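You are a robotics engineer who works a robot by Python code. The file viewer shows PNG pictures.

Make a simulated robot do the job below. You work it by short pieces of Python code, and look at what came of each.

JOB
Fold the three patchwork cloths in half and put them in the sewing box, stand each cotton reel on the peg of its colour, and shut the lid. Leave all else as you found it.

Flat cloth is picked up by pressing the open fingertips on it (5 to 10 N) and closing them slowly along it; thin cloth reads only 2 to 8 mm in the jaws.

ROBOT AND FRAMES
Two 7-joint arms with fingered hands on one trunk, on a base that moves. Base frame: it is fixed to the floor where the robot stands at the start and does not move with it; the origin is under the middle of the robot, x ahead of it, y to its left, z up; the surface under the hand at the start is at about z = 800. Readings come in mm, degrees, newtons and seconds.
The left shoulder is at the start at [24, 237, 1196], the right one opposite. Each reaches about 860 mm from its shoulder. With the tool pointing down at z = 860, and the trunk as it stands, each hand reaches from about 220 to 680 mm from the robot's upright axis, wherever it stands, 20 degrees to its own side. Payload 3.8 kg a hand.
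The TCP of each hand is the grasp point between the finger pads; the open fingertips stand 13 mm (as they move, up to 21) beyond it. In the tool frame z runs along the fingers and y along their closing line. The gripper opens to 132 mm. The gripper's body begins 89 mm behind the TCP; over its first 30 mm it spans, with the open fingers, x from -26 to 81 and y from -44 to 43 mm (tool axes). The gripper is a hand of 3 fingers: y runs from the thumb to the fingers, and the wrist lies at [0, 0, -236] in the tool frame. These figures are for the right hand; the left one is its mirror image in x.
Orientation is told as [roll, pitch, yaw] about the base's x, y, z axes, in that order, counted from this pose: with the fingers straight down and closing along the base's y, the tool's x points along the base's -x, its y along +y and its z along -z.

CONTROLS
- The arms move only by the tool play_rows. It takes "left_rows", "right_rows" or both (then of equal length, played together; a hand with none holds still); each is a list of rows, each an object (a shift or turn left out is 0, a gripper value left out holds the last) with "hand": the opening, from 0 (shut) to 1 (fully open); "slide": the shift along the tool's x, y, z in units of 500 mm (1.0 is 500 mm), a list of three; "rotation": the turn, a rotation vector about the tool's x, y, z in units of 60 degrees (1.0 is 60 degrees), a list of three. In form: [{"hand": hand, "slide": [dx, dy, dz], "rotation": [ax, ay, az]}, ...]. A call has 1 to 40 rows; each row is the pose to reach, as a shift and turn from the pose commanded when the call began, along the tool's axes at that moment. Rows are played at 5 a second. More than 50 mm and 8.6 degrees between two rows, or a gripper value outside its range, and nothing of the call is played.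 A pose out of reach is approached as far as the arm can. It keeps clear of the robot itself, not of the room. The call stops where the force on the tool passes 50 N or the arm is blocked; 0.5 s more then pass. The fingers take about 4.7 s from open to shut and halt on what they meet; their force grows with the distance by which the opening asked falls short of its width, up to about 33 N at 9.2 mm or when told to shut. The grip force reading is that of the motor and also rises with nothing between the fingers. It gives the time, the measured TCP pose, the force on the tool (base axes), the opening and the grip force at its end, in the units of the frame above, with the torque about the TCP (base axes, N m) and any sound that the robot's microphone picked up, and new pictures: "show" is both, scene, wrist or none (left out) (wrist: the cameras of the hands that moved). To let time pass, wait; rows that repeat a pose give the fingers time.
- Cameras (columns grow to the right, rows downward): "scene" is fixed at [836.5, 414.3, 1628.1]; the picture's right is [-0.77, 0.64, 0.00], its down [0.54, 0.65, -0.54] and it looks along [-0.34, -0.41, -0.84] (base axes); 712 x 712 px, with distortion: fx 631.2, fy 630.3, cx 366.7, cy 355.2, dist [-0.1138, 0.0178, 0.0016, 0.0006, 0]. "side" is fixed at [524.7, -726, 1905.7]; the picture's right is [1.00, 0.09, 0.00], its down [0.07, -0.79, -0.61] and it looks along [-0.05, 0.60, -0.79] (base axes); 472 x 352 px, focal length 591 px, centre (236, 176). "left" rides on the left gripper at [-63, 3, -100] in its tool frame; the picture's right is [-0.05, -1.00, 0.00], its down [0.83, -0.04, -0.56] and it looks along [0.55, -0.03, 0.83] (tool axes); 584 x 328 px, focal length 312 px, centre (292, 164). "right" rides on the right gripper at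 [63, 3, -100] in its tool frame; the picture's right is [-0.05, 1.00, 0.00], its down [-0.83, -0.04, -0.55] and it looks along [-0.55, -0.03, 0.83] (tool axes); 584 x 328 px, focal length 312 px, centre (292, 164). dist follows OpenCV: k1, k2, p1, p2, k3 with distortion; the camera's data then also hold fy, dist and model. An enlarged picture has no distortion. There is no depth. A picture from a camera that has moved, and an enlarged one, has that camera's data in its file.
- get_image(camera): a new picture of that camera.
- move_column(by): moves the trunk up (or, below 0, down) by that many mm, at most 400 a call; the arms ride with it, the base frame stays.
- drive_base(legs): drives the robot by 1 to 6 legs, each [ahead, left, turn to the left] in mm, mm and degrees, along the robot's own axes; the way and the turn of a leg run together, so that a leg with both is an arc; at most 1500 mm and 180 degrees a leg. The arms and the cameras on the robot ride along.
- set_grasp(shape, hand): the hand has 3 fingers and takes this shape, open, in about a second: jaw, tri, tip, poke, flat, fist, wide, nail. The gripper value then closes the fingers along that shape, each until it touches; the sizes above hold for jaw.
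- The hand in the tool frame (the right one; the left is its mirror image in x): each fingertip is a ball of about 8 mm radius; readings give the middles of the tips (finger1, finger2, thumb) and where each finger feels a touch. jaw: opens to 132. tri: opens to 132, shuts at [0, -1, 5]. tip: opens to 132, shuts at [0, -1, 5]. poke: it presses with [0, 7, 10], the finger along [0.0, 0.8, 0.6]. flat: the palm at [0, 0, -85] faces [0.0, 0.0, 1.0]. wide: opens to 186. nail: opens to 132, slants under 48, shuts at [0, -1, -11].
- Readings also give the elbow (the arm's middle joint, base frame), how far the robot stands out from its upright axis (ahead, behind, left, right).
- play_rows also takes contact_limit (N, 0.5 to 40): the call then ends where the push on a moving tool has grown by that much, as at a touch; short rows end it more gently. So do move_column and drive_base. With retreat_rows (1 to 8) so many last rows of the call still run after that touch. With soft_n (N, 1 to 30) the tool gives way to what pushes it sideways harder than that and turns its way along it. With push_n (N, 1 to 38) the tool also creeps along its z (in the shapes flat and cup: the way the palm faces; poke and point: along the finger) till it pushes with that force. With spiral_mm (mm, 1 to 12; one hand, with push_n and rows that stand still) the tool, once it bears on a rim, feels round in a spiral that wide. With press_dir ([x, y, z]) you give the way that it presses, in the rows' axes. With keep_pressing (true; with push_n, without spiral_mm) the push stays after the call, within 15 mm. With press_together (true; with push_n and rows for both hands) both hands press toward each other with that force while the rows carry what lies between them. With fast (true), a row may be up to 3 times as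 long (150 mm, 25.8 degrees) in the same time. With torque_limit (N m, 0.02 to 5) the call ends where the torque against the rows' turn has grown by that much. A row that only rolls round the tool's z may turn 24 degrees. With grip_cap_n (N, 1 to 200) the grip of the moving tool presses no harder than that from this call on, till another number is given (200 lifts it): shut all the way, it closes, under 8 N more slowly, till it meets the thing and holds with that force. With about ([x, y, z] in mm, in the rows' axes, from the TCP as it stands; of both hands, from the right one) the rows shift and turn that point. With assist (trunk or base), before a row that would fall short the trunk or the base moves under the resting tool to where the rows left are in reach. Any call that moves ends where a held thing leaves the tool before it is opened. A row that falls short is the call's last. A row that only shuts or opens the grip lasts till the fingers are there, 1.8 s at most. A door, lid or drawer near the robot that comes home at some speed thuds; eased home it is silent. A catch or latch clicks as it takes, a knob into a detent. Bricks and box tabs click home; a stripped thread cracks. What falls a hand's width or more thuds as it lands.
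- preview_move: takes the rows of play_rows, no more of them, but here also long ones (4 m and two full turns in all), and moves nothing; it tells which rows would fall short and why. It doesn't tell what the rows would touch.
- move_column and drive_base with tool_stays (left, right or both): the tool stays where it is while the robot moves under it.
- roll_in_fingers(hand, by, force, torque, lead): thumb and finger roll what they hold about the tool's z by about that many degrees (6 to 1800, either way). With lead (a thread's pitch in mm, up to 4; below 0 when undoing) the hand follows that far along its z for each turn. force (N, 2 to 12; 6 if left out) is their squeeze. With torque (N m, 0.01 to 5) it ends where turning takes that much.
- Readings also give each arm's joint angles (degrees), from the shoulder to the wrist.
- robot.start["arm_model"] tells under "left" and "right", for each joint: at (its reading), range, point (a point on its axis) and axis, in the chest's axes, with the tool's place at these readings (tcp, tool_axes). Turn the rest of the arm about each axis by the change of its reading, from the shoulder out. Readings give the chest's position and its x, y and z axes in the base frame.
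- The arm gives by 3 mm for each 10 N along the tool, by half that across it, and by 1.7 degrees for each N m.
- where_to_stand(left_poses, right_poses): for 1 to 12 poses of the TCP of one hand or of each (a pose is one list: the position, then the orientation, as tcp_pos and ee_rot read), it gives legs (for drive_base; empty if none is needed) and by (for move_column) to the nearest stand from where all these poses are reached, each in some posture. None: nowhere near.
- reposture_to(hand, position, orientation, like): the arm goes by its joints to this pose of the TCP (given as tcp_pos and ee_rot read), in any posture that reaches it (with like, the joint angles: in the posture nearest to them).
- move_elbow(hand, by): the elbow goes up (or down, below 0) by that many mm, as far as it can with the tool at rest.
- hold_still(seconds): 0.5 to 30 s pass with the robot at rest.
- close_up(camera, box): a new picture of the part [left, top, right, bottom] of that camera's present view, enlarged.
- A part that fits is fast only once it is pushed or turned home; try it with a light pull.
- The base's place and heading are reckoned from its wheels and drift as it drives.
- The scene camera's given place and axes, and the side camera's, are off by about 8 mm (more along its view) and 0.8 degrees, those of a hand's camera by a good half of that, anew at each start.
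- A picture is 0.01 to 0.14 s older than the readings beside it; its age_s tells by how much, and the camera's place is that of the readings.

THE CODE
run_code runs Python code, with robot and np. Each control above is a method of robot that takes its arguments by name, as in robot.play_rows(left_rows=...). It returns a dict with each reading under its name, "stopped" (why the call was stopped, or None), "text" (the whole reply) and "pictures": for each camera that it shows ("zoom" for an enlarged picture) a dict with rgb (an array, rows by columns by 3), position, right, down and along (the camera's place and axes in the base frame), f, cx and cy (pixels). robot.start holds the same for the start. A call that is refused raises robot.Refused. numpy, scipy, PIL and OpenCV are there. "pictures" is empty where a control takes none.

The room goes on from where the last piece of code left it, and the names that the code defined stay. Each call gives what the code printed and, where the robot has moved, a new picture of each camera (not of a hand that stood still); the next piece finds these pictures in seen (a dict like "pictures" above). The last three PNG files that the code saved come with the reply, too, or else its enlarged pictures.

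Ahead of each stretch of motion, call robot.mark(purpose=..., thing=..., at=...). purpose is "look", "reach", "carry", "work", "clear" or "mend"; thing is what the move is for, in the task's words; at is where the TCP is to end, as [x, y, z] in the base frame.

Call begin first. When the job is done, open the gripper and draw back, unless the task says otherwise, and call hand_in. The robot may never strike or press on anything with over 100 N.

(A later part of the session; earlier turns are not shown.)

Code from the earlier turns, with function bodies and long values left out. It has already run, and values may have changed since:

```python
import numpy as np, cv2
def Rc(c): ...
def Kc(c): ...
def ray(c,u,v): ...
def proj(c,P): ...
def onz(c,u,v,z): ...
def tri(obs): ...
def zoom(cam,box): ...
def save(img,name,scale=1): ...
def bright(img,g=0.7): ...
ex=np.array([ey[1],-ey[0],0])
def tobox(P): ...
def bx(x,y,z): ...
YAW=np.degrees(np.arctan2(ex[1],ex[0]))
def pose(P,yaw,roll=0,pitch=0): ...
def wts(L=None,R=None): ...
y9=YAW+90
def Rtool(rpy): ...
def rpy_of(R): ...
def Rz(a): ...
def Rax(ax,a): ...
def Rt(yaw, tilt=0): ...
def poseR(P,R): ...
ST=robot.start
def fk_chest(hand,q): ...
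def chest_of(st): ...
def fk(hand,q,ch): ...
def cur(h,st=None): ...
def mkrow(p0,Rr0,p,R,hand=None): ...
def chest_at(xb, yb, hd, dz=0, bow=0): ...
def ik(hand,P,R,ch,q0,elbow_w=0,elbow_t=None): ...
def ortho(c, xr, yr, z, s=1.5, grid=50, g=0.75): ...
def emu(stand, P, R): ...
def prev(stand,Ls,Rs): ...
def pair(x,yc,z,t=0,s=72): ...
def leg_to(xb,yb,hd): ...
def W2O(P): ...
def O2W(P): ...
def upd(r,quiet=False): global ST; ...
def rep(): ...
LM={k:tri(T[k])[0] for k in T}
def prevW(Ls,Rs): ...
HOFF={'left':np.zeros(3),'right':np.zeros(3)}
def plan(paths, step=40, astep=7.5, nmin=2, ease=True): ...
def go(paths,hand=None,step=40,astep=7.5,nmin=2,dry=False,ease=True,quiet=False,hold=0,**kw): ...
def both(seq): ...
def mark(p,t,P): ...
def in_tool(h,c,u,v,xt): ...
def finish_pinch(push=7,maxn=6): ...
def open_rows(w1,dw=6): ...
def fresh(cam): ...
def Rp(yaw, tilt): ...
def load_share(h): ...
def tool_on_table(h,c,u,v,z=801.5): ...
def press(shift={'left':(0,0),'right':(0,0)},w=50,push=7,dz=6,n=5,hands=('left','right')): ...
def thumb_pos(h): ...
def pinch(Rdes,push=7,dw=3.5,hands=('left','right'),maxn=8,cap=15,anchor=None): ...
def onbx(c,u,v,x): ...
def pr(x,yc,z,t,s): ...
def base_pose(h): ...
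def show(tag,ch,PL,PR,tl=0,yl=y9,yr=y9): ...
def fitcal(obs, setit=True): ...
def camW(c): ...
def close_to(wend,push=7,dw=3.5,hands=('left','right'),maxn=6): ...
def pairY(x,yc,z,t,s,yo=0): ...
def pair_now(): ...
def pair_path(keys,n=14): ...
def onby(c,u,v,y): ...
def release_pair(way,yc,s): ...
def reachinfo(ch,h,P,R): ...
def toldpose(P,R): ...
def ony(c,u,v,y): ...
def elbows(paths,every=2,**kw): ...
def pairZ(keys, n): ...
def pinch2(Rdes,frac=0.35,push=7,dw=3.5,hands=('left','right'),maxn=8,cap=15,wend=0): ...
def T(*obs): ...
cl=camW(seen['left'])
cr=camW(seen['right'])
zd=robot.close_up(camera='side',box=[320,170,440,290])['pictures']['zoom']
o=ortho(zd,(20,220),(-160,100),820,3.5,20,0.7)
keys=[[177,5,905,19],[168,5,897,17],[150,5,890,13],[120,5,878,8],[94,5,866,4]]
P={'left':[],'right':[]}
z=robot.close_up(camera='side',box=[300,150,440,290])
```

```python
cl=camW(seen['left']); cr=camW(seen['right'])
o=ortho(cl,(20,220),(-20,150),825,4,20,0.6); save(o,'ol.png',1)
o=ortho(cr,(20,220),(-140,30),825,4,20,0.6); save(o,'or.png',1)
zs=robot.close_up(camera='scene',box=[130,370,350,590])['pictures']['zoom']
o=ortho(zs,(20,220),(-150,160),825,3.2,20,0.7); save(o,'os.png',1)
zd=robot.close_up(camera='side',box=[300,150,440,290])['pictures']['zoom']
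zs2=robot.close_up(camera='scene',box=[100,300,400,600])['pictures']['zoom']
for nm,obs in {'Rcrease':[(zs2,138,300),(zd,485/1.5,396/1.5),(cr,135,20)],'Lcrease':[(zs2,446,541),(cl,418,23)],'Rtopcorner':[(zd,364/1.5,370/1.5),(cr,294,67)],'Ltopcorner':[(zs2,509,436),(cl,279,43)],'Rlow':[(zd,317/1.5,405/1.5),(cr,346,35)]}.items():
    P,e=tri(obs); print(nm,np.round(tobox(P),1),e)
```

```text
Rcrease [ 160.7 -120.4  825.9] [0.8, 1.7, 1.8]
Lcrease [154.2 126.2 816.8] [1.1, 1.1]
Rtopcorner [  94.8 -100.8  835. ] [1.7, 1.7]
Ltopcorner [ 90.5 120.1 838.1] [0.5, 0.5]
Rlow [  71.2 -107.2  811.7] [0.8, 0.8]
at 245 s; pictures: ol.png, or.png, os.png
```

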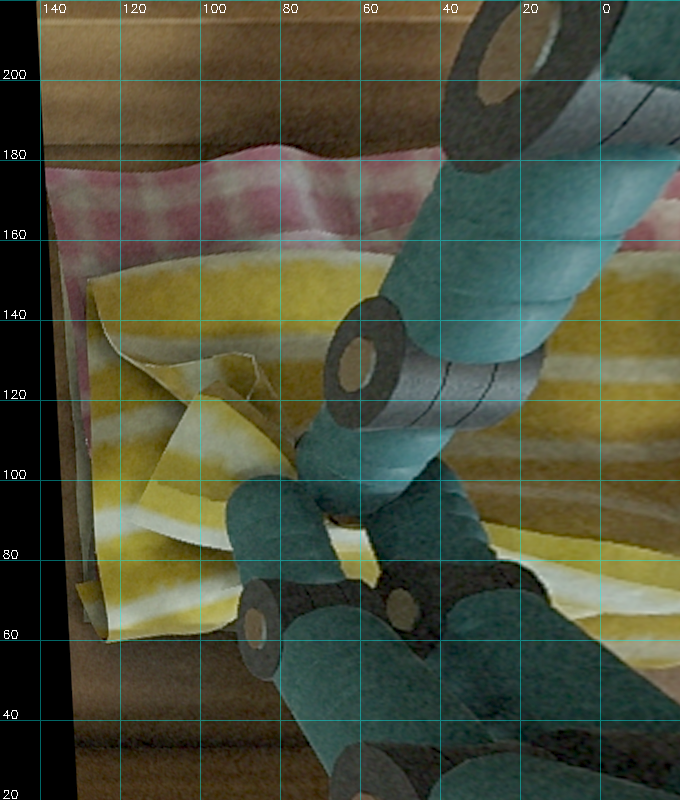

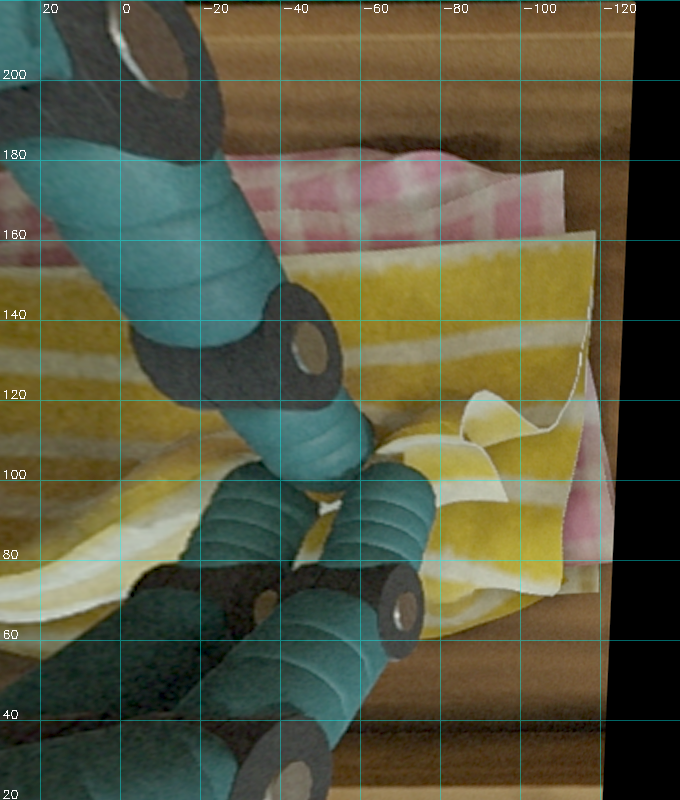

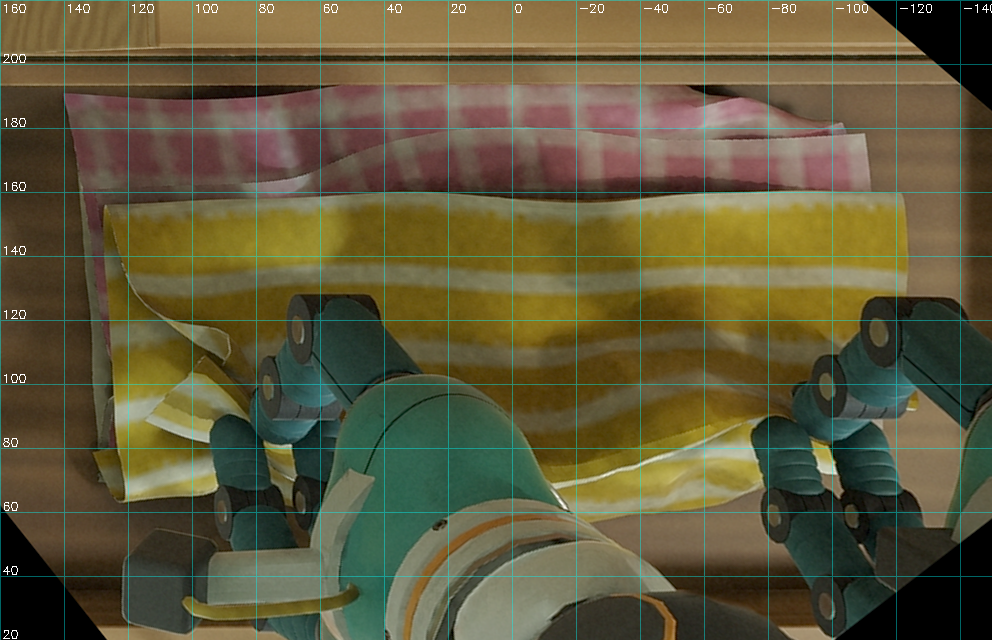

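```python
mark('work','yellow patchwork cloth',bx(74,85,860))
keys=[[84,5,863,2.5],[74,5,860,1]]
P={'left':[],'right':[]}
for x,yc,z,t in keys:
    P['left'].append((bx(x,yc+81,z),Rp(y9,t))); P['right'].append((bx(x,yc-81,z),Rp(y9,t)))
r=go(P,hand={'left':0,'right':0},step=8)
zs=robot.close_up(camera='scene',box=[130,370,350,590])['pictures']['zoom']
o=ortho(zs,(20,220),(-150,160),825,3.2,20,0.7); save(o,'os.png',1)
z=robot.close_up(camera='side',box=[300,150,440,290]); save(bright(z['pictures']['zoom']['rgb']),'zd.png',1.5)
```

```text
5 rows
t 246.2 stopped None base [146.8, 2.8, 7.3] chest [128.0, -2.0, 1183.6]
  left tcp [ 74.4  85.3 859.6] rot [-1.0, -0.2, 101.6] F [0.4, -0.2, -0.2] w 2.3 g 15.2 elb [-125.5  303.9 1148.1]
  right tcp [ 74.3 -75.5 860.2] rot [-1.0, 0.0, 101.4] F [0.2, -0.4, 0.4] w 3.6 g 15.0 elb [-173.6 -242.2 1146.9]
at 246 s; pictures: scene, right, left, side, os.png, zd.png
```

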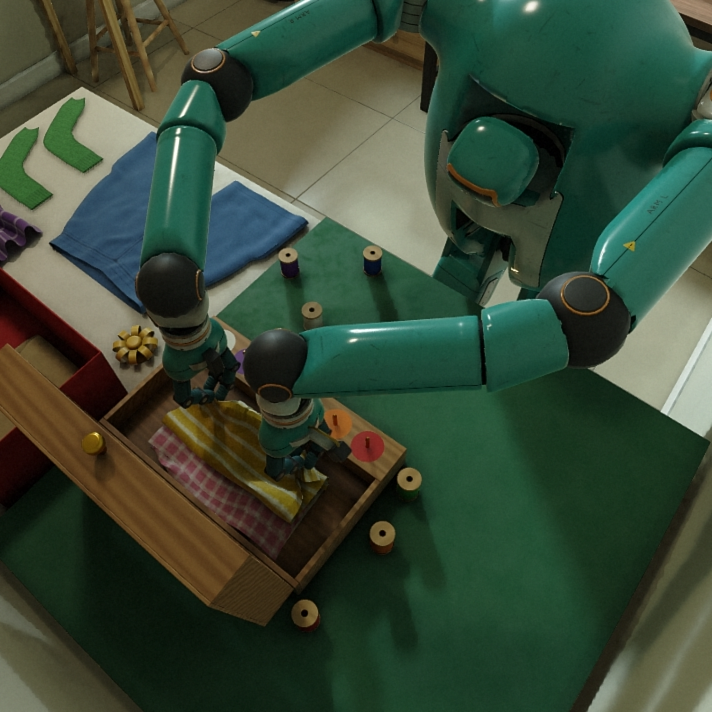

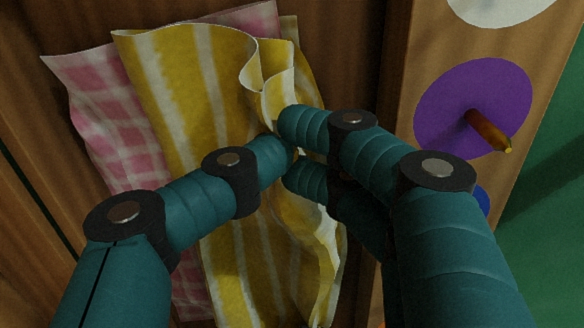

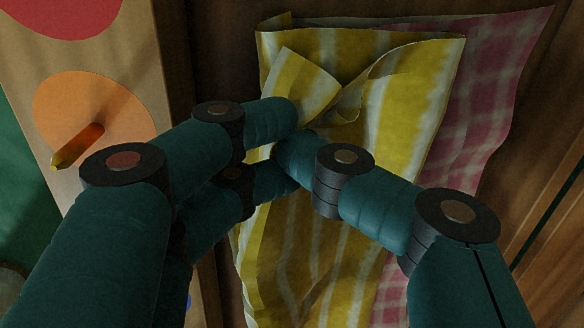

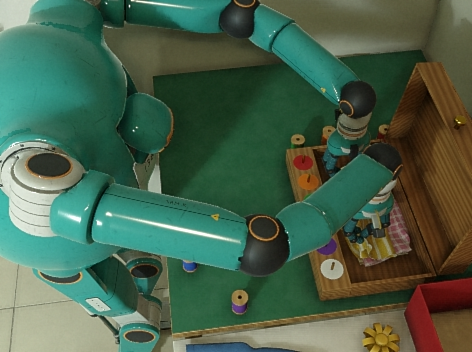

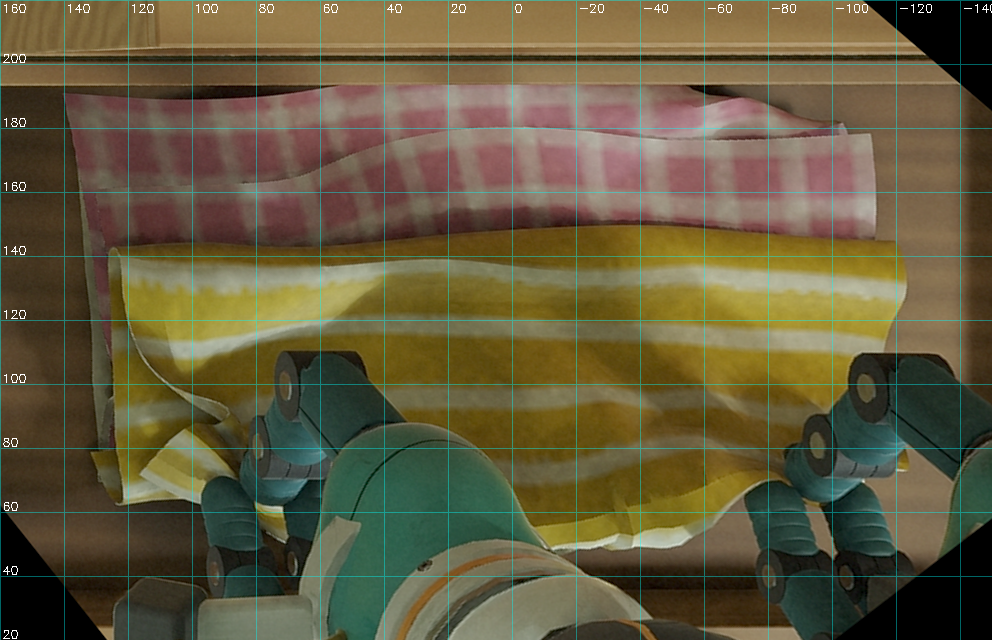

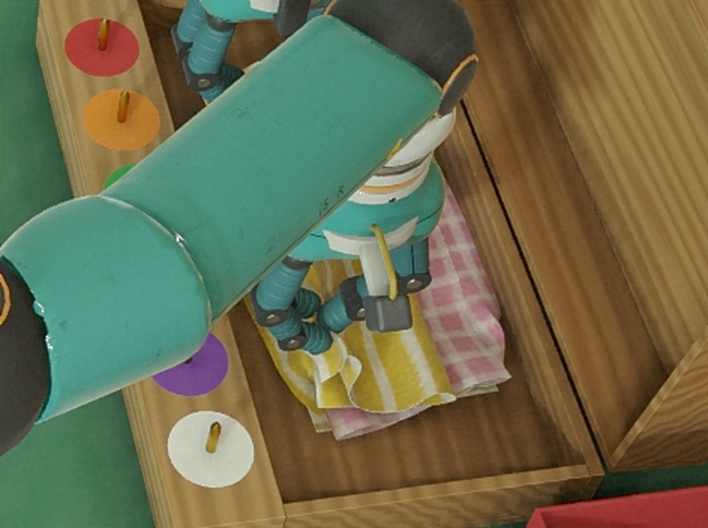

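```python
mark('clear','yellow patchwork cloth',bx(84,85,935))
r=release_pair([(79,859,1.5,0),(83,858,2,0),(83,858,2,14),(83,859,2,24),(83,863,2,32),(83,872,2,36),(83,890,2,36),(80,915,2,36),(75,940,1,36)],5,81)
zs=robot.close_up(camera='scene',box=[130,370,350,590])['pictures']['zoom']
o=ortho(zs,(20,220),(-150,160),825,3.2,20,0.7); save(o,'os.png',1)
z=robot.close_up(camera='side',box=[300,150,440,290]); save(bright(z['pictures']['zoom']['rgb']),'zd.png',1.5)
```

```text
t 249.2 stopped None base [146.8, 2.8, 7.3] chest [128.5, -2.0, 1183.5]
  left tcp [ 75.1  85.  939.6] rot [-1.0, -0.2, 101.6] F [0.2, 0.2, -0.2] w 35.0 g 0.1 elb [-120.7  313.3 1191.1]
  right tcp [ 75.2 -76.6 939.6] rot [-1.1, 0.0, 101.4] F [-0.2, 0.2, 0.0] w 34.2 g 0.0 elb [-172.3 -250.5 1184.9]
at 249 s; pictures: scene, right, left, side, os.png, zd.png
```

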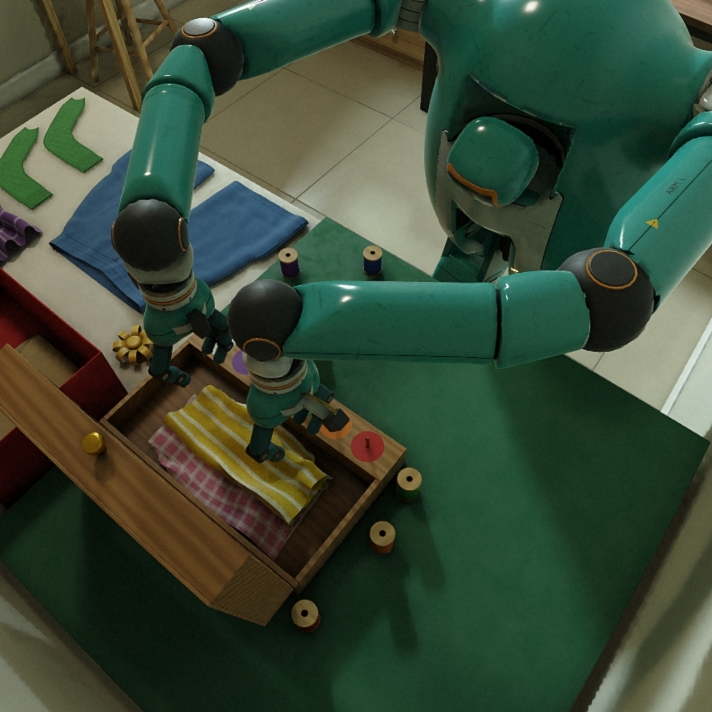

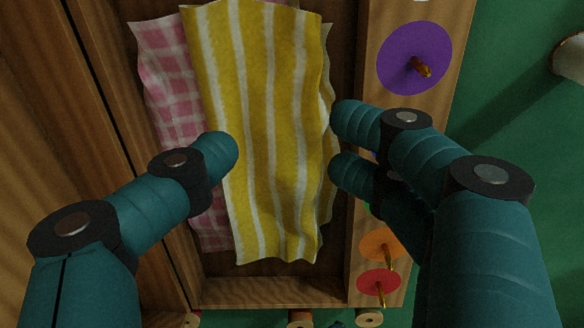

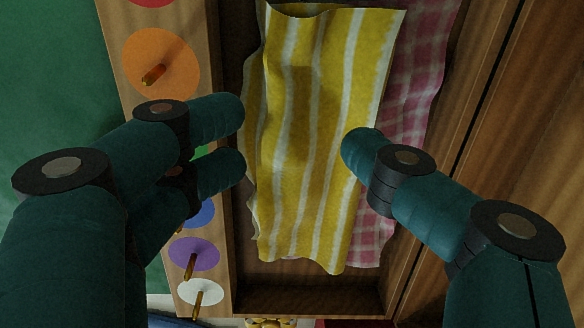

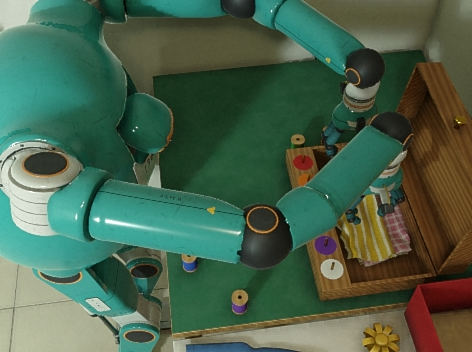

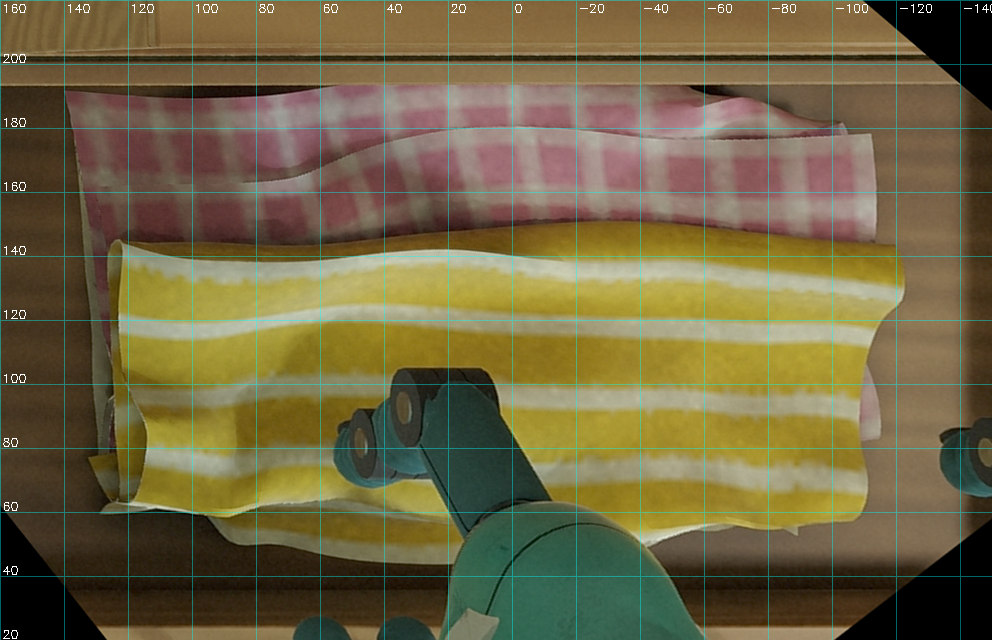

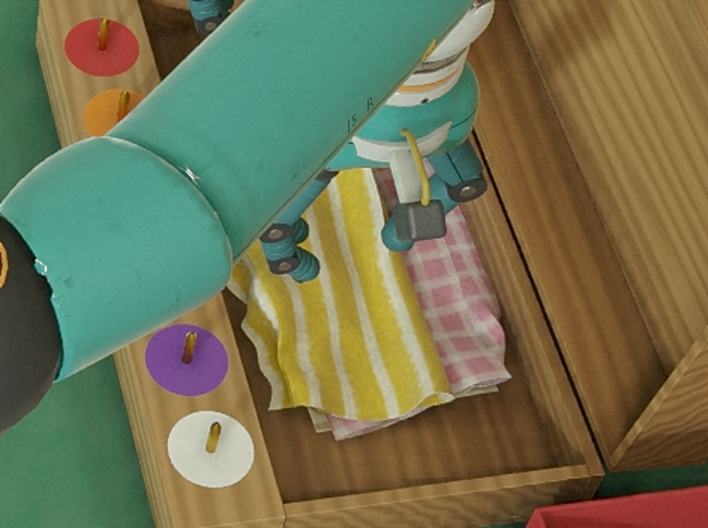

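```python
zl=robot.close_up(camera='left',box=[230,0,470,290])['pictures']['zoom']; 
zl2=robot.close_up(camera='left',box=[250,200,410,290])['pictures']['zoom']; save(bright(zl2['rgb']),'zl2.png',1.5)
zr2=robot.close_up(camera='right',box=[190,200,350,290])['pictures']['zoom']; save(bright(zr2['rgb']),'zr2.png',1.5)
zs=robot.close_up(camera='scene',box=[140,370,340,570])['pictures']['zoom']; save(bright(zs['rgb']),'zs.png',1.5)
```

```text
at 249 s; pictures: zl2.png, zr2.png, zs.png
```

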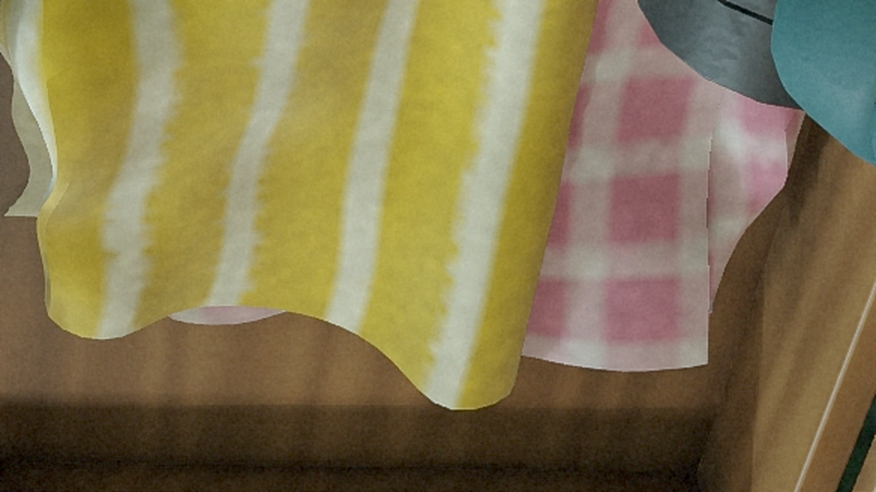

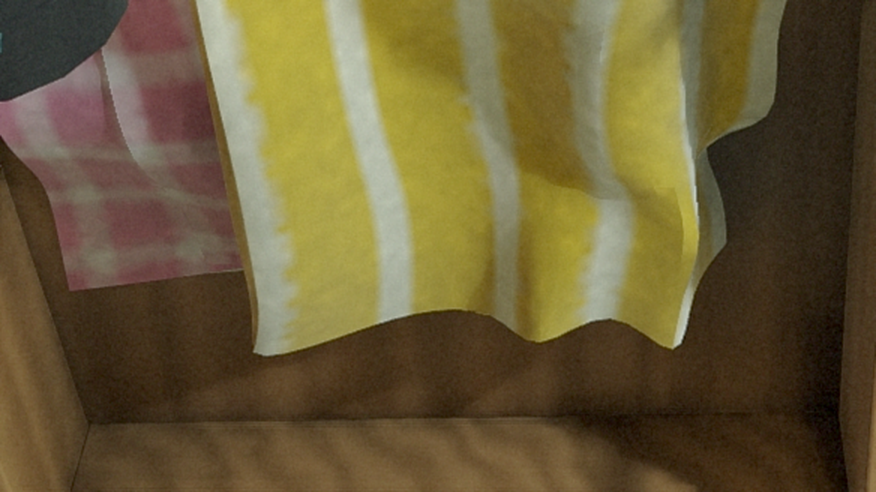

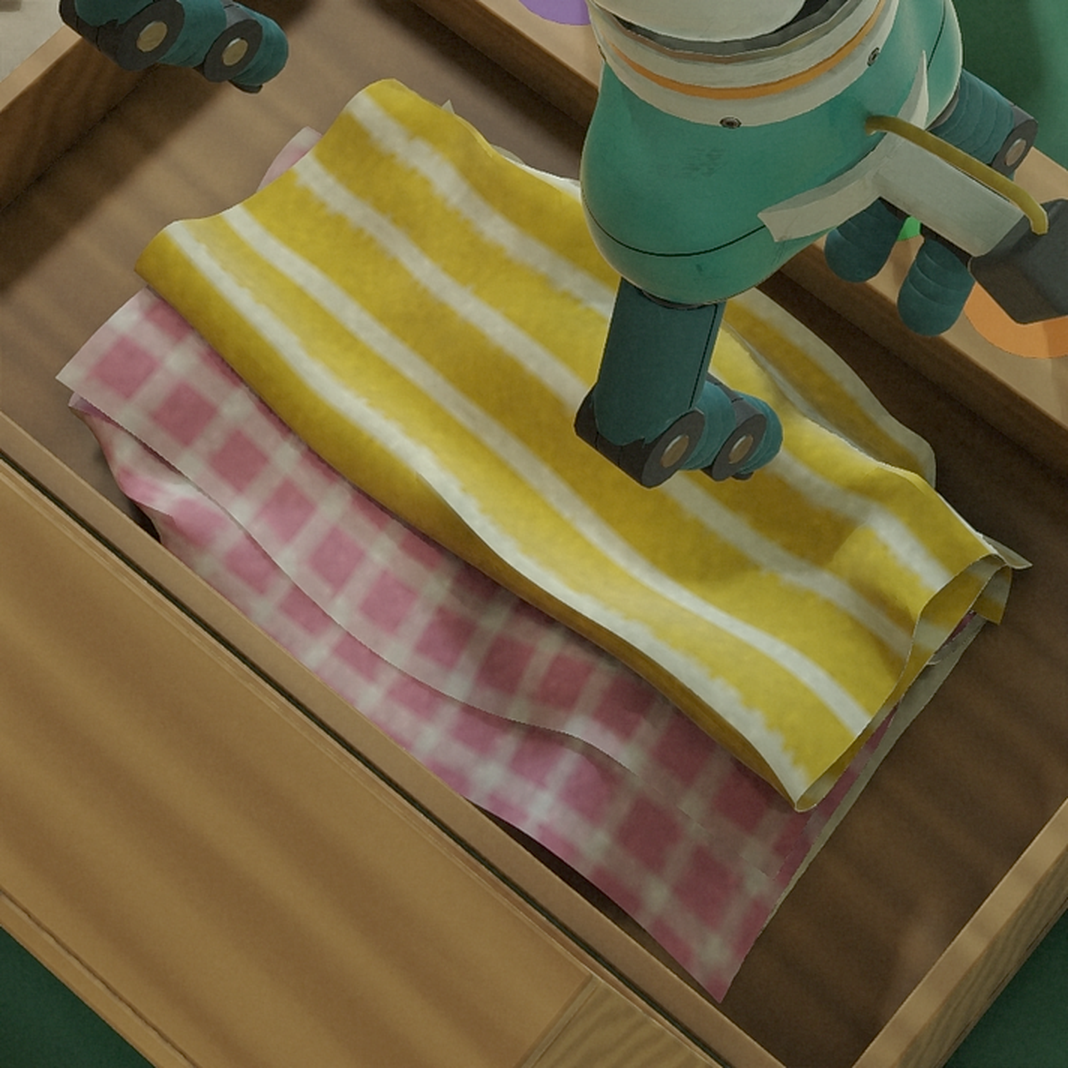

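```python
cl=camW(seen['left']); cr=camW(seen['right']); zl2w=camW(zl2); zr2w=camW(zr2)
k=1/1.5
for nm,obs in {'R w132':[(zs,167*k,228*k),(zl2w,443*k,407*k)],'R w110':[(zs,232*k,210*k),(zl2w,345*k,326*k)],'R w88':[(zs,302*k,162*k),(zl2w,228*k,306*k)],'R w66':[(zs,352*k,100*k),(zl2w,118*k,336*k)],
  'L w132':[(zs,800*k,797*k),(zr2w,270*k,355*k)],'L w110':[(zs,863*k,730*k),(zr2w,396*k,318*k)],'L w88':[(zs,912*k,650*k),(zr2w,505*k,323*k)],'L w66':[(zs,940*k,585*k),(zr2w,600*k,320*k)],
  'pinkR':[(zs,57*k,378*k),(zl2w,707*k,364*k)],'pinkL':[(zs,722*k,1000*k),(zr2w,70*k,290*k)],'yRtop':[(zs,448*k,100*k),(zl2w,5*k,216*k)]}.items():
    P,e=tri(obs); print(nm,np.round(tobox(P),1),e)
```

```text
R w132 [ 130.3 -114.7  838.9] [1.8, 1.8]
R w110 [ 112.8 -114.1  821.9] [1.1, 1.1]
R w88 [  90.1 -110.1  821.2] [1.2, 1.2]
R w66 [  69.6 -107.9  830.6] [1.4, 1.4]
L w132 [142.2 123.6 829.4] [0.7, 0.7]
L w110 [118.5 122.6 822.1] [0.5, 0.5]
L w88 [ 96.5 119.8 826.2] [0.2, 0.2]
L w66 [ 79.  115.3 829.4] [0.5, 0.5]
pinkR [ 178.6 -106.7  834.6] [1.2, 1.2]
pinkL [188.7 134.3 804. ] [0.2, 0.2]
yRtop [ 47.6 -97.1 811.8] [1.6, 1.6]
at 249 s; pictures: none, as the robot has not moved
```

```python
from scipy.signal import find_peaks
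from scipy.ndimage import gaussian_filter1d
def prof(c,y,z,xr=(60,160)):
    xs=np.arange(xr[0],xr[1],0.5); out=0
    for dy in (-3,0,3):
        P=np.array([bx(x,y+dy,z) for x in xs]); uv=proj(c,P).astype(np.float32)
        im=cv2.remap(c['rgb'],uv[None,:,0],uv[None,:,1],cv2.INTER_LINEAR)[0].astype(float)
        out=out+im[:,2]/(im[:,0]+1)
    s=gaussian_filter1d(out/3,3); pk,_=find_peaks(s,prominence=0.12)
    return xs[pk]
for y in (100,85,70,5,-60,-76,-90):
    print('y',y)
    for nm,c in (('scene',zs),('left',cl),('right',cr)):
        o=tobox(np.array(c['position']))
        print('   ',nm,prof(c,y,828),'cam',np.round(o))
```

```text
y 100
    scene [ 76.5  96.5 117.5 136.5] cam [ 283.  358. 1628.]
    left [ 75.  94. 115. 140.] cam [  71.  149. 1040.]
    right [ 77.   95.5 116.  139.5] cam [  69. -140. 1039.]
y 85
    scene [ 76.   98.5 119.  136. ] cam [ 283.  358. 1628.]
    left [ 74.5  94.5 116.5 139.5] cam [  71.  149. 1040.]
    right [ 75.5  94.5 115.5 139. ] cam [  69. -140. 1039.]
y 70
    scene [ 64.   78.  100.  121.5 136. ] cam [ 283.  358. 1628.]
    left [ 77.   95.5 117.5 140. ] cam [  71.  149. 1040.]
    right [ 79.   95.5 117.  139.5] cam [  69. -140. 1039.]
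y 5
    scene [ 67.5  96.  120.  138.5] cam [ 283.  358. 1628.]
    left [ 70.5  96.  113.5 139.5] cam [  71.  149. 1040.]
    right [ 72.5  97.5 115.5 145. ] cam [  69. -140. 1039.]
y -60
    scene [ 74.   95.  117.5 135.5] cam [ 283.  358. 1628.]
    left [ 72.   90.5 110.5 132. ] cam [  71.  149. 1040.]
    right [ 74.5  94.  112.  132. ] cam [  69. -140. 1039.]
y -76
    scene [ 71.5  94.  116.5 133. ] cam [ 283.  358. 1628.]
    left [ 69.   89.  110.5 131.5] cam [  71.  149. 1040.]
    right [ 71.5  91.5 111.5 131.5] cam [  69. -140. 1039.]
y -90
    scene [ 72.   94.5 117.  132. ] cam [ 283.  358. 1628.]
    left [ 69.   88.5 111.  132. ] cam [  71.  149. 1040.]
    right [ 71.5  90.5 111.  132. ] cam [  69. -140. 1039.]
at 249 s; pictures: none, as the robot has not moved
```

```python
mark('work','yellow patchwork cloth',bx(148,80,843))
keys=[[88,900,3,0],[98,862,5,0],[104,848,6,1],[116,847,8,1],[128,846,10,1],[139,844.5,12,1],[149,843,14,1],[152,852,14,0.6],[150,880,13,0],[135,925,9,0]]
P={'left':[],'right':[]}
for x,z,t,k in keys:
    P['left'].append((bx(x,76,z),Rp(y9,t))); P['right'].append((bx(x-2*k,-72,z-6*k),Rp(y9,t)))
r=go(P,hand={'left':0,'right':0},step=13,ease=False)
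zs=robot.close_up(camera='scene',box=[130,370,350,590])['pictures']['zoom']
o=ortho(zs,(20,220),(-150,160),825,3.2,20,0.7); save(o,'os.png',1)
z=robot.close_up(camera='side',box=[300,150,440,290]); save(bright(z['pictures']['zoom']['rgb']),'zd.png',1.5)
```

```text
19 rows
t 253.5 stopped None base [146.8, 2.8, 7.3] chest [128.4, -2.0, 1183.5]
  left tcp [135.2  76.  925.1] rot [-9.2, -0.2, 101.4] F [0.2, -0.1, -0.2] w 0.0 g 3.3 elb [-125.9  272.7 1183. ]
  right tcp [135.4 -70.9 924.7] rot [-9.1, -0.2, 101.5] F [0.0, -0.3, 0.0] w 0.0 g 3.0 elb [-162.3 -216.8 1178. ]
at 254 s; pictures: scene, right, left, side, os.png, zd.png
```

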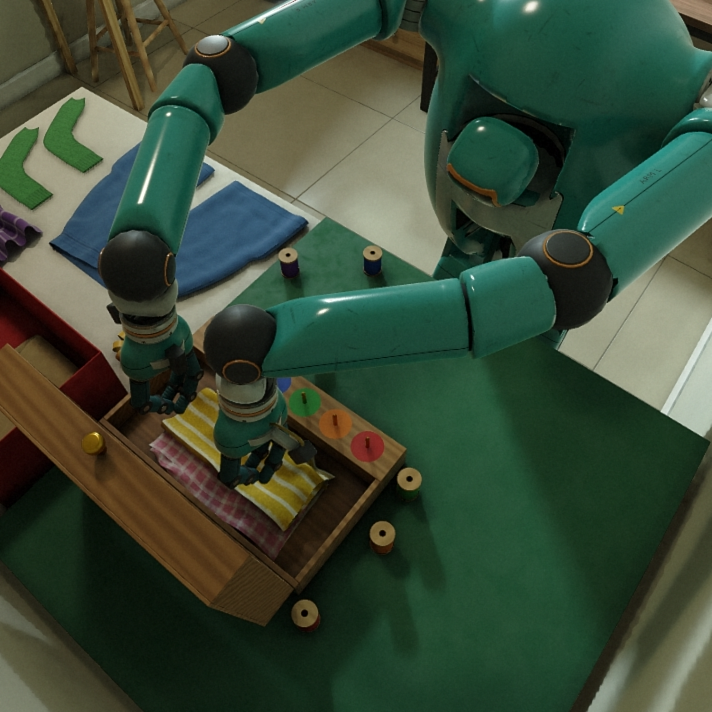

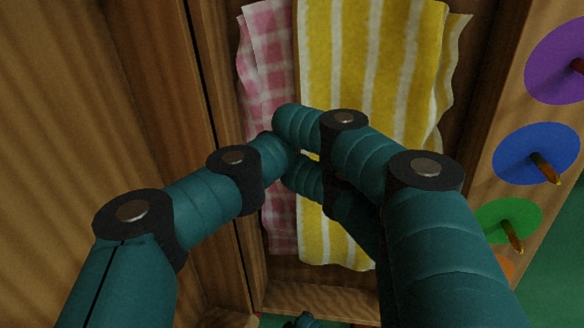

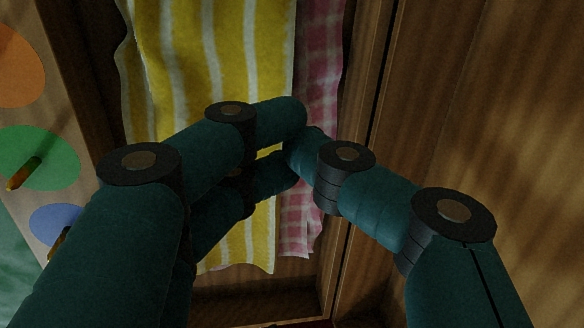

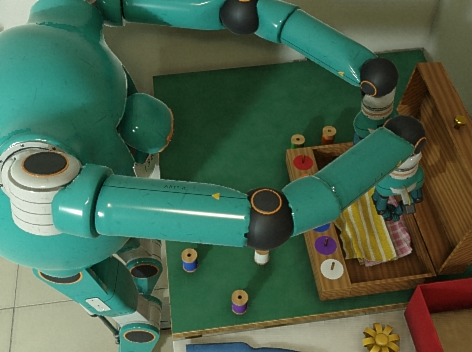

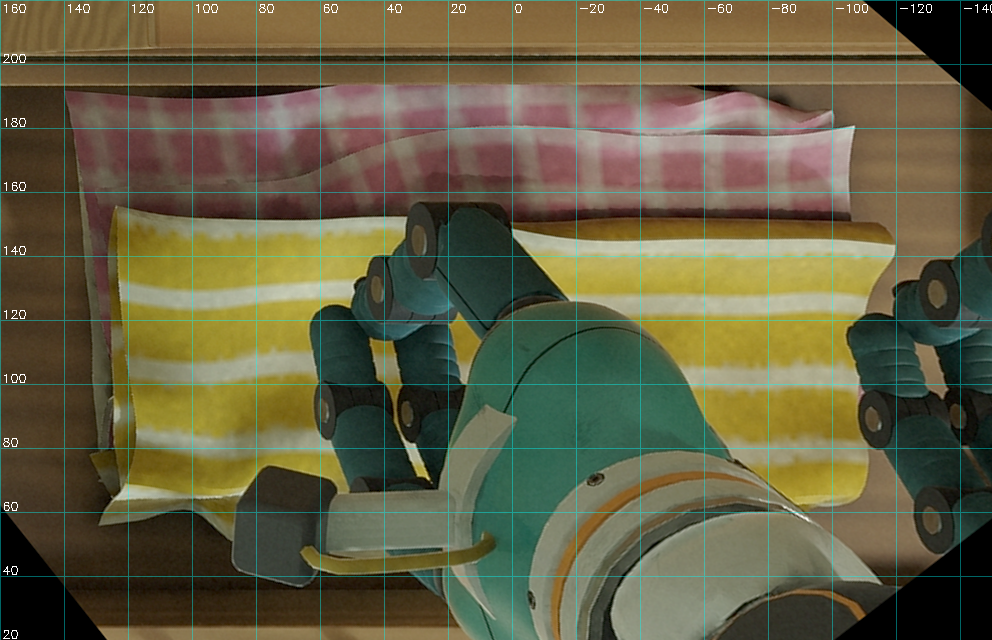

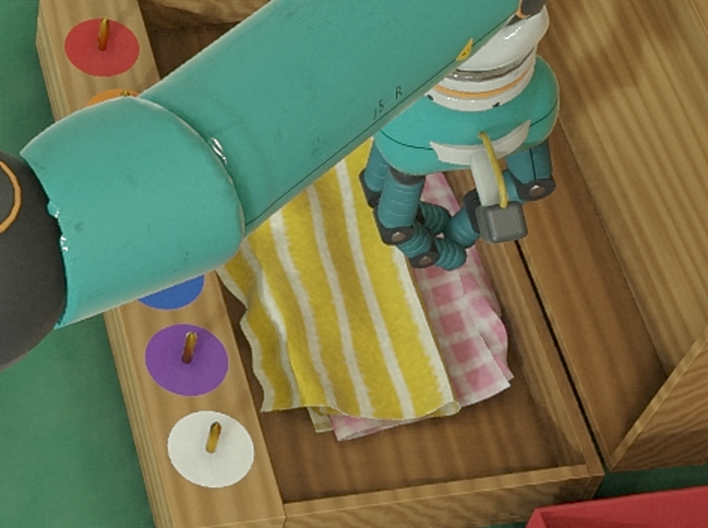

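```python
def Rl(yaw,lean,tilt=0):
    # lean about the closing axis (>0: fingers point toward box -y when yaw=y9), tilt about the cross axis
    R=Rp(yaw,tilt); c=Rz(yaw-y9)@ex
    return Rax(c,-lean)@R
print(np.round(Rz(-YAW)@Rl(y9,15),2))
def pv(h,P,R):
    t=prevW([(P,R)] if h=='left' else None,[(P,R)] if h=='right' else None)
    return t.replace('\n',' ')[:260]
for nm,h,P in (('white','right',(-133,-71)),('purple','right',(-195,-176)),('blue','right',(-285,-67.5)),('green','left',(0,213)),('orange','left',(81,229)),('red','left',(217,214))):
    print(nm,pv(h,bx(*P,826),Rl(y9,0)))
print()
for dy in (0,-20,-40,-60,-90):
    for lean,tilt in ((0,0),(-10,0),(-20,0),(0,-10),(10,0),(20,0)):
        print('blue',dy,lean,tilt,pv('right',bx(-285,-67.5,826),Rl(y9+dy,lean,tilt))[:150])
```

```text
[[-0.  -1.  -0. ]
 [-1.   0.  -0.3]
 [ 0.3 -0.  -1. ]]
white every row is in reach
purple every row is in reach
blue every row is in reach
green every row is in reach
orange every row is in reach
red left hand would fall short: row 1 (row 1: the arm is stretched; short by 124.0 mm and 6.0 degrees; the last pose is in reach with the trunk moved by -100.0 mm; with assist the robot looks for a place from which the rows are in reach)

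blue 0 0 0 every row is in reach
blue 0 -10 0 right hand would fall short: row 1 (row 1: joint 4 at its end (1 is at the shoulder); short by 21.0 mm and 1.0 degrees; the last pose is in reach with
blue 0 -20 0 every row is in reach
blue 0 0 -10 every row is in reach
blue 0 10 0 every row is in reach
blue 0 20 0 every row is in reach
blue -20 0 0 every row is in reach
blue -20 -10 0 right hand would fall short: row 1 (row 1: joint 4 at its end (1 is at the shoulder); short by 33.0 mm and 2.0 degrees; the last pose is in reach with
blue -20 -20 0 right hand would fall short: row 1 (row 1: joint 4 at its end (1 is at the shoulder); short by 45.0 mm and 3.0 degrees; the last pose is in reach with
blue -20 0 -10 every row is in reach
blue -20 10 0 every row is in reach
blue -20 20 0 every row is in reach
blue -40 0 0 every row is in reach
blue -40 -10 0 right hand would fall short: row 1 (row 1: joint 4 at its end (1 is at the shoulder); short by 47.0 mm and 4.0 degrees; the last pose is in reach with
blue -40 -20 0 right hand would fall short: row 1 (row 1: joint 4 at its end (1 is at the shoulder); short by 71.0 mm and 7.0 degrees; the last pose is in reach with
blue -40 0 -10 every row is in reach
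blue -40 10 0 every row is in reach
blue -40 20 0 every row is in reach
blue -60 0 0 every row is in reach
blue -60 -10 0 right hand would fall short: row 1 (row 1: joint 4 at its end (1 is at the shoulder); short by 54.0 mm and 8.0 degrees; the last pose is in reach with
blue -60 -20 0 right hand would fall short: row 1 (row 1: joint 4 at its end (1 is at the shoulder); short by 81.0 mm and 12.0 degrees; the last pose is in reach wit
blue -60 0 -10 every row is in reach
blue -60 10 0 every row is in reach
blue -60 20 0 every row is in reach
blue -90 0 0 every row is in reach
blue -90 -10 0 right hand would fall short: row 1 (row 1: joint 4, 6 at its end (1 is at the shoulder); short by 48.0 mm and 10.0 degrees; the last pose is in reach 
blue -90 -20 0 right hand would fall short: row 1 (row 1: joint 4 at its end (1 is at the shoulder); short by 85.0 mm and 17.0 degrees; the last pose is in reach wit
blue -90 0 -10 right hand would fall short: row 1 (row 1: joint 4 at its end (1 is at the shoulder); short by 17.0 mm and 4.0 degrees; the last pose is in reach with
blue -90 10 0 every row is in reach
blue -90 20 0 every row is in reach
at 254 s; pictures: scene, side
```

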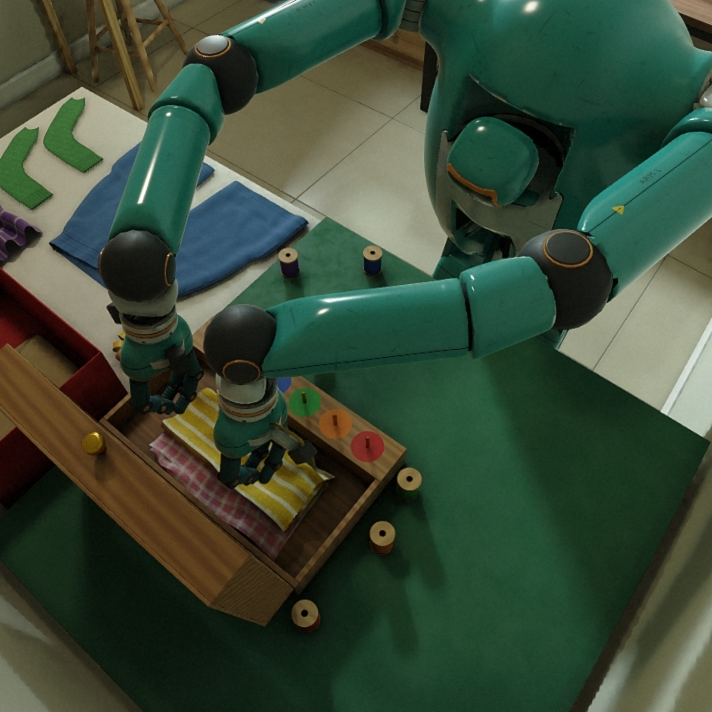

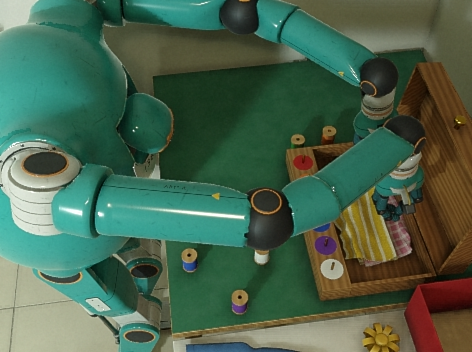

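```python
for k in ('white','green','purple','orange','blue','red'): print(k,np.round(tobox(LM[k]),1))
print(HOFF)
mark('reach','white and green cotton reels',bx(-133,-71,826))
P={'left':[(bx(80,120,935),Rl(y9-3,0,5)),(bx(20,195,920),Rl(y9-8,0,1)),(bx(0,213,878),Rl(y9-10,0,0))],
   'right':[(bx(30,-72,940),Rl(y9,0,4)),(bx(-105,-71,922),Rl(y9,0,0)),(bx(-133,-71,878),Rl(y9,0,0))]}
elbows(P)
r=go(P,hand={'left':52/132,'right':52/132},step=36)
```

```text
white [-132.8  -70.8  836.4]
green [  0.1 212.7 834.5]
purple [-195.1 -176.2  836.7]
orange [ 81.2 228.8 835.4]
blue [-285.2  -67.5  835.4]
red [216.3 214.6 836.6]
{'left': array([0., 0., 0.]), 'right': array([0., 0., 0.])}
left [([-123.0, 287.0, 1185.0], 46, 0.0), ([-120.0, 339.0, 1192.0], 63, 0.0), ([-124.0, 390.0, 1194.0], 76, 0.0), ([-136.0, 437.0, 1192.0], 87, 0.0), ([-147.0, 463.0, 1178.0], 93, 0.0), ([-149.0, 466.0, 1172.0], 94, 0.0)]
right [([-166.0, -231.0, 1181.0], 59, 0.0), ([-182.0, -275.0, 1190.0], 79, 0.0), ([-202.0, -312.0, 1193.0], 97, 0.0), ([-221.0, -338.0, 1191.0], 112, 0.0), ([-230.0, -348.0, 1171.0], 120, 0.0), ([-231.0, -349.0, 1164.0], 121, 0.0)]
11 rows
t 256.3 stopped None base [146.8, 2.8, 7.3] chest [128.0, -2.0, 1183.6]
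  left tcp [  0.2 213.8 877.9] rot [-0.1, 0.0, 91.3] F [0.5, -0.1, -0.2] w 52.2 g 0.0 elb [-149.9  467.2 1170. ]
  right tcp [-133.8  -70.6  878.5] rot [0.1, 0.1, 101.4] F [0.0, -0.3, 0.4] w 51.5 g 0.0 elb [-231.9 -348.7 1162.9]
at 256 s; pictures: scene, right, left, side
```

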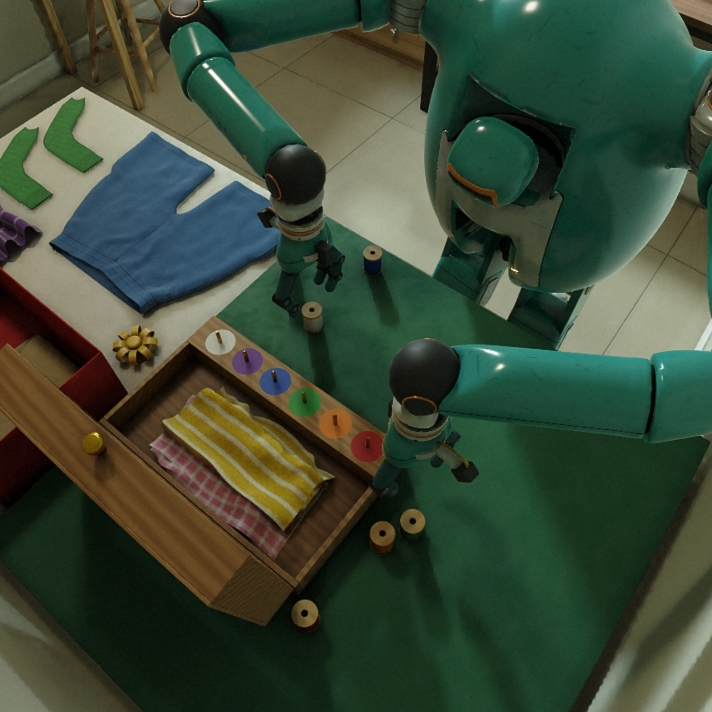

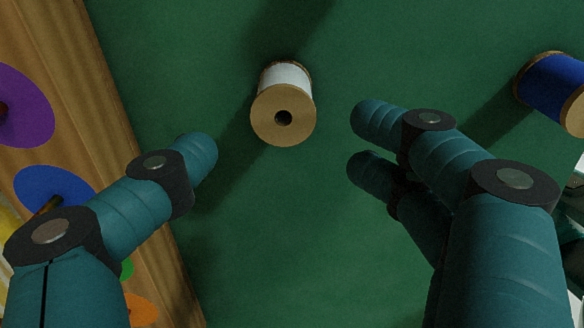

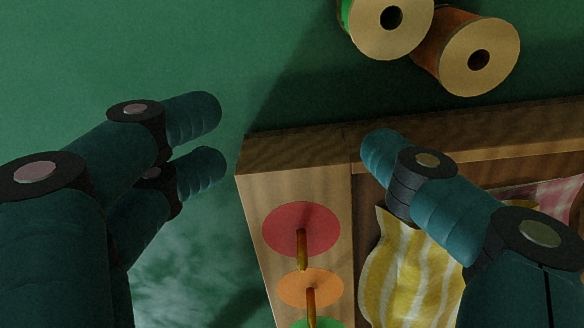

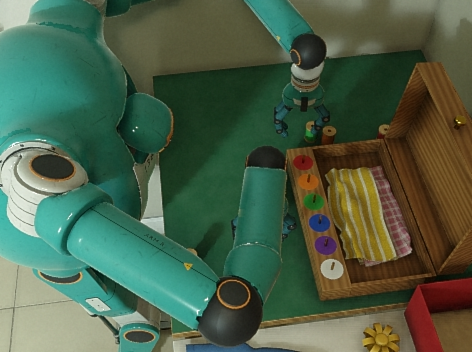

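```python
zs=robot.close_up(camera='scene',box=[330,450,470,590])['pictures']['zoom']; save(bright(zs['rgb']),'zs.png',1)
zd=robot.close_up(camera='side',box=[270,95,370,170])['pictures']['zoom']; save(bright(zd['rgb']),'zd.png',2)
pl=fresh('left'); save(bright(pl['rgb']),'zl.png',2)
print(ST['text'])
```

```text
time: 256.3
left_tcp_pos: [598.1, 208.4, 877.9]
left_ee_rot: [-0.1, 0.0, 91.3]
left_contact_force: [0.5, -0.1, -0.2]
left_wrist_torque: [0.01, 0.06, 0.0]
left_gripper_width: 52.2
left_grasp_force: 0.0
left_shape: jaw
left_fingertips: [[-12.4, 34.2, 5.0], [12.5, 34.5, 5.0], [0.6, -34.9, 2.9]]
left_joint angles: [81.6, 49.4, -78.0, 93.7, -94.4, 79.5, 55.1]
left_elbow: [400.9, 427.0, 1170.0]
right_tcp_pos: [523.1, -96.9, 878.5]
right_ee_rot: [0.1, 0.1, 101.4]
right_contact_force: [0.0, -0.3, 0.4]
right_wrist_torque: [0.04, 0.01, 0.0]
right_gripper_width: 51.5
right_grasp_force: 0.0
right_shape: jaw
right_fingertips: [[12.2, 33.7, 5.3], [-12.1, 34.0, 5.2], [-0.1, -34.6, 4.4]]
right_joint angles: [76.3, 56.7, -75.9, 120.5, 80.0, -81.8, -103.8]
right_elbow: [482.0, -388.9, 1162.9]
left joints allow a turn about the tool's z of: [220.0, -120.0]
right joints allow a turn about the tool's z of: [280.0, -70.0]
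trunk travel left (down, up): [-482.0, 0.0]
robot x, y, heading: [146.8, 2.8, 7.3]
stands out: [550.0, 280.0, 460.0, 500.0]
chest position: [128.0, -2.0, 1183.6]
chest axes: [[0.9844, 0.1294, -0.1193], [-0.1304, 0.9915, 0.0], [0.1183, 0.0155, 0.9929]]
stops so far: 1
at 256 s; pictures: zs.png, zd.png, zl.png
```

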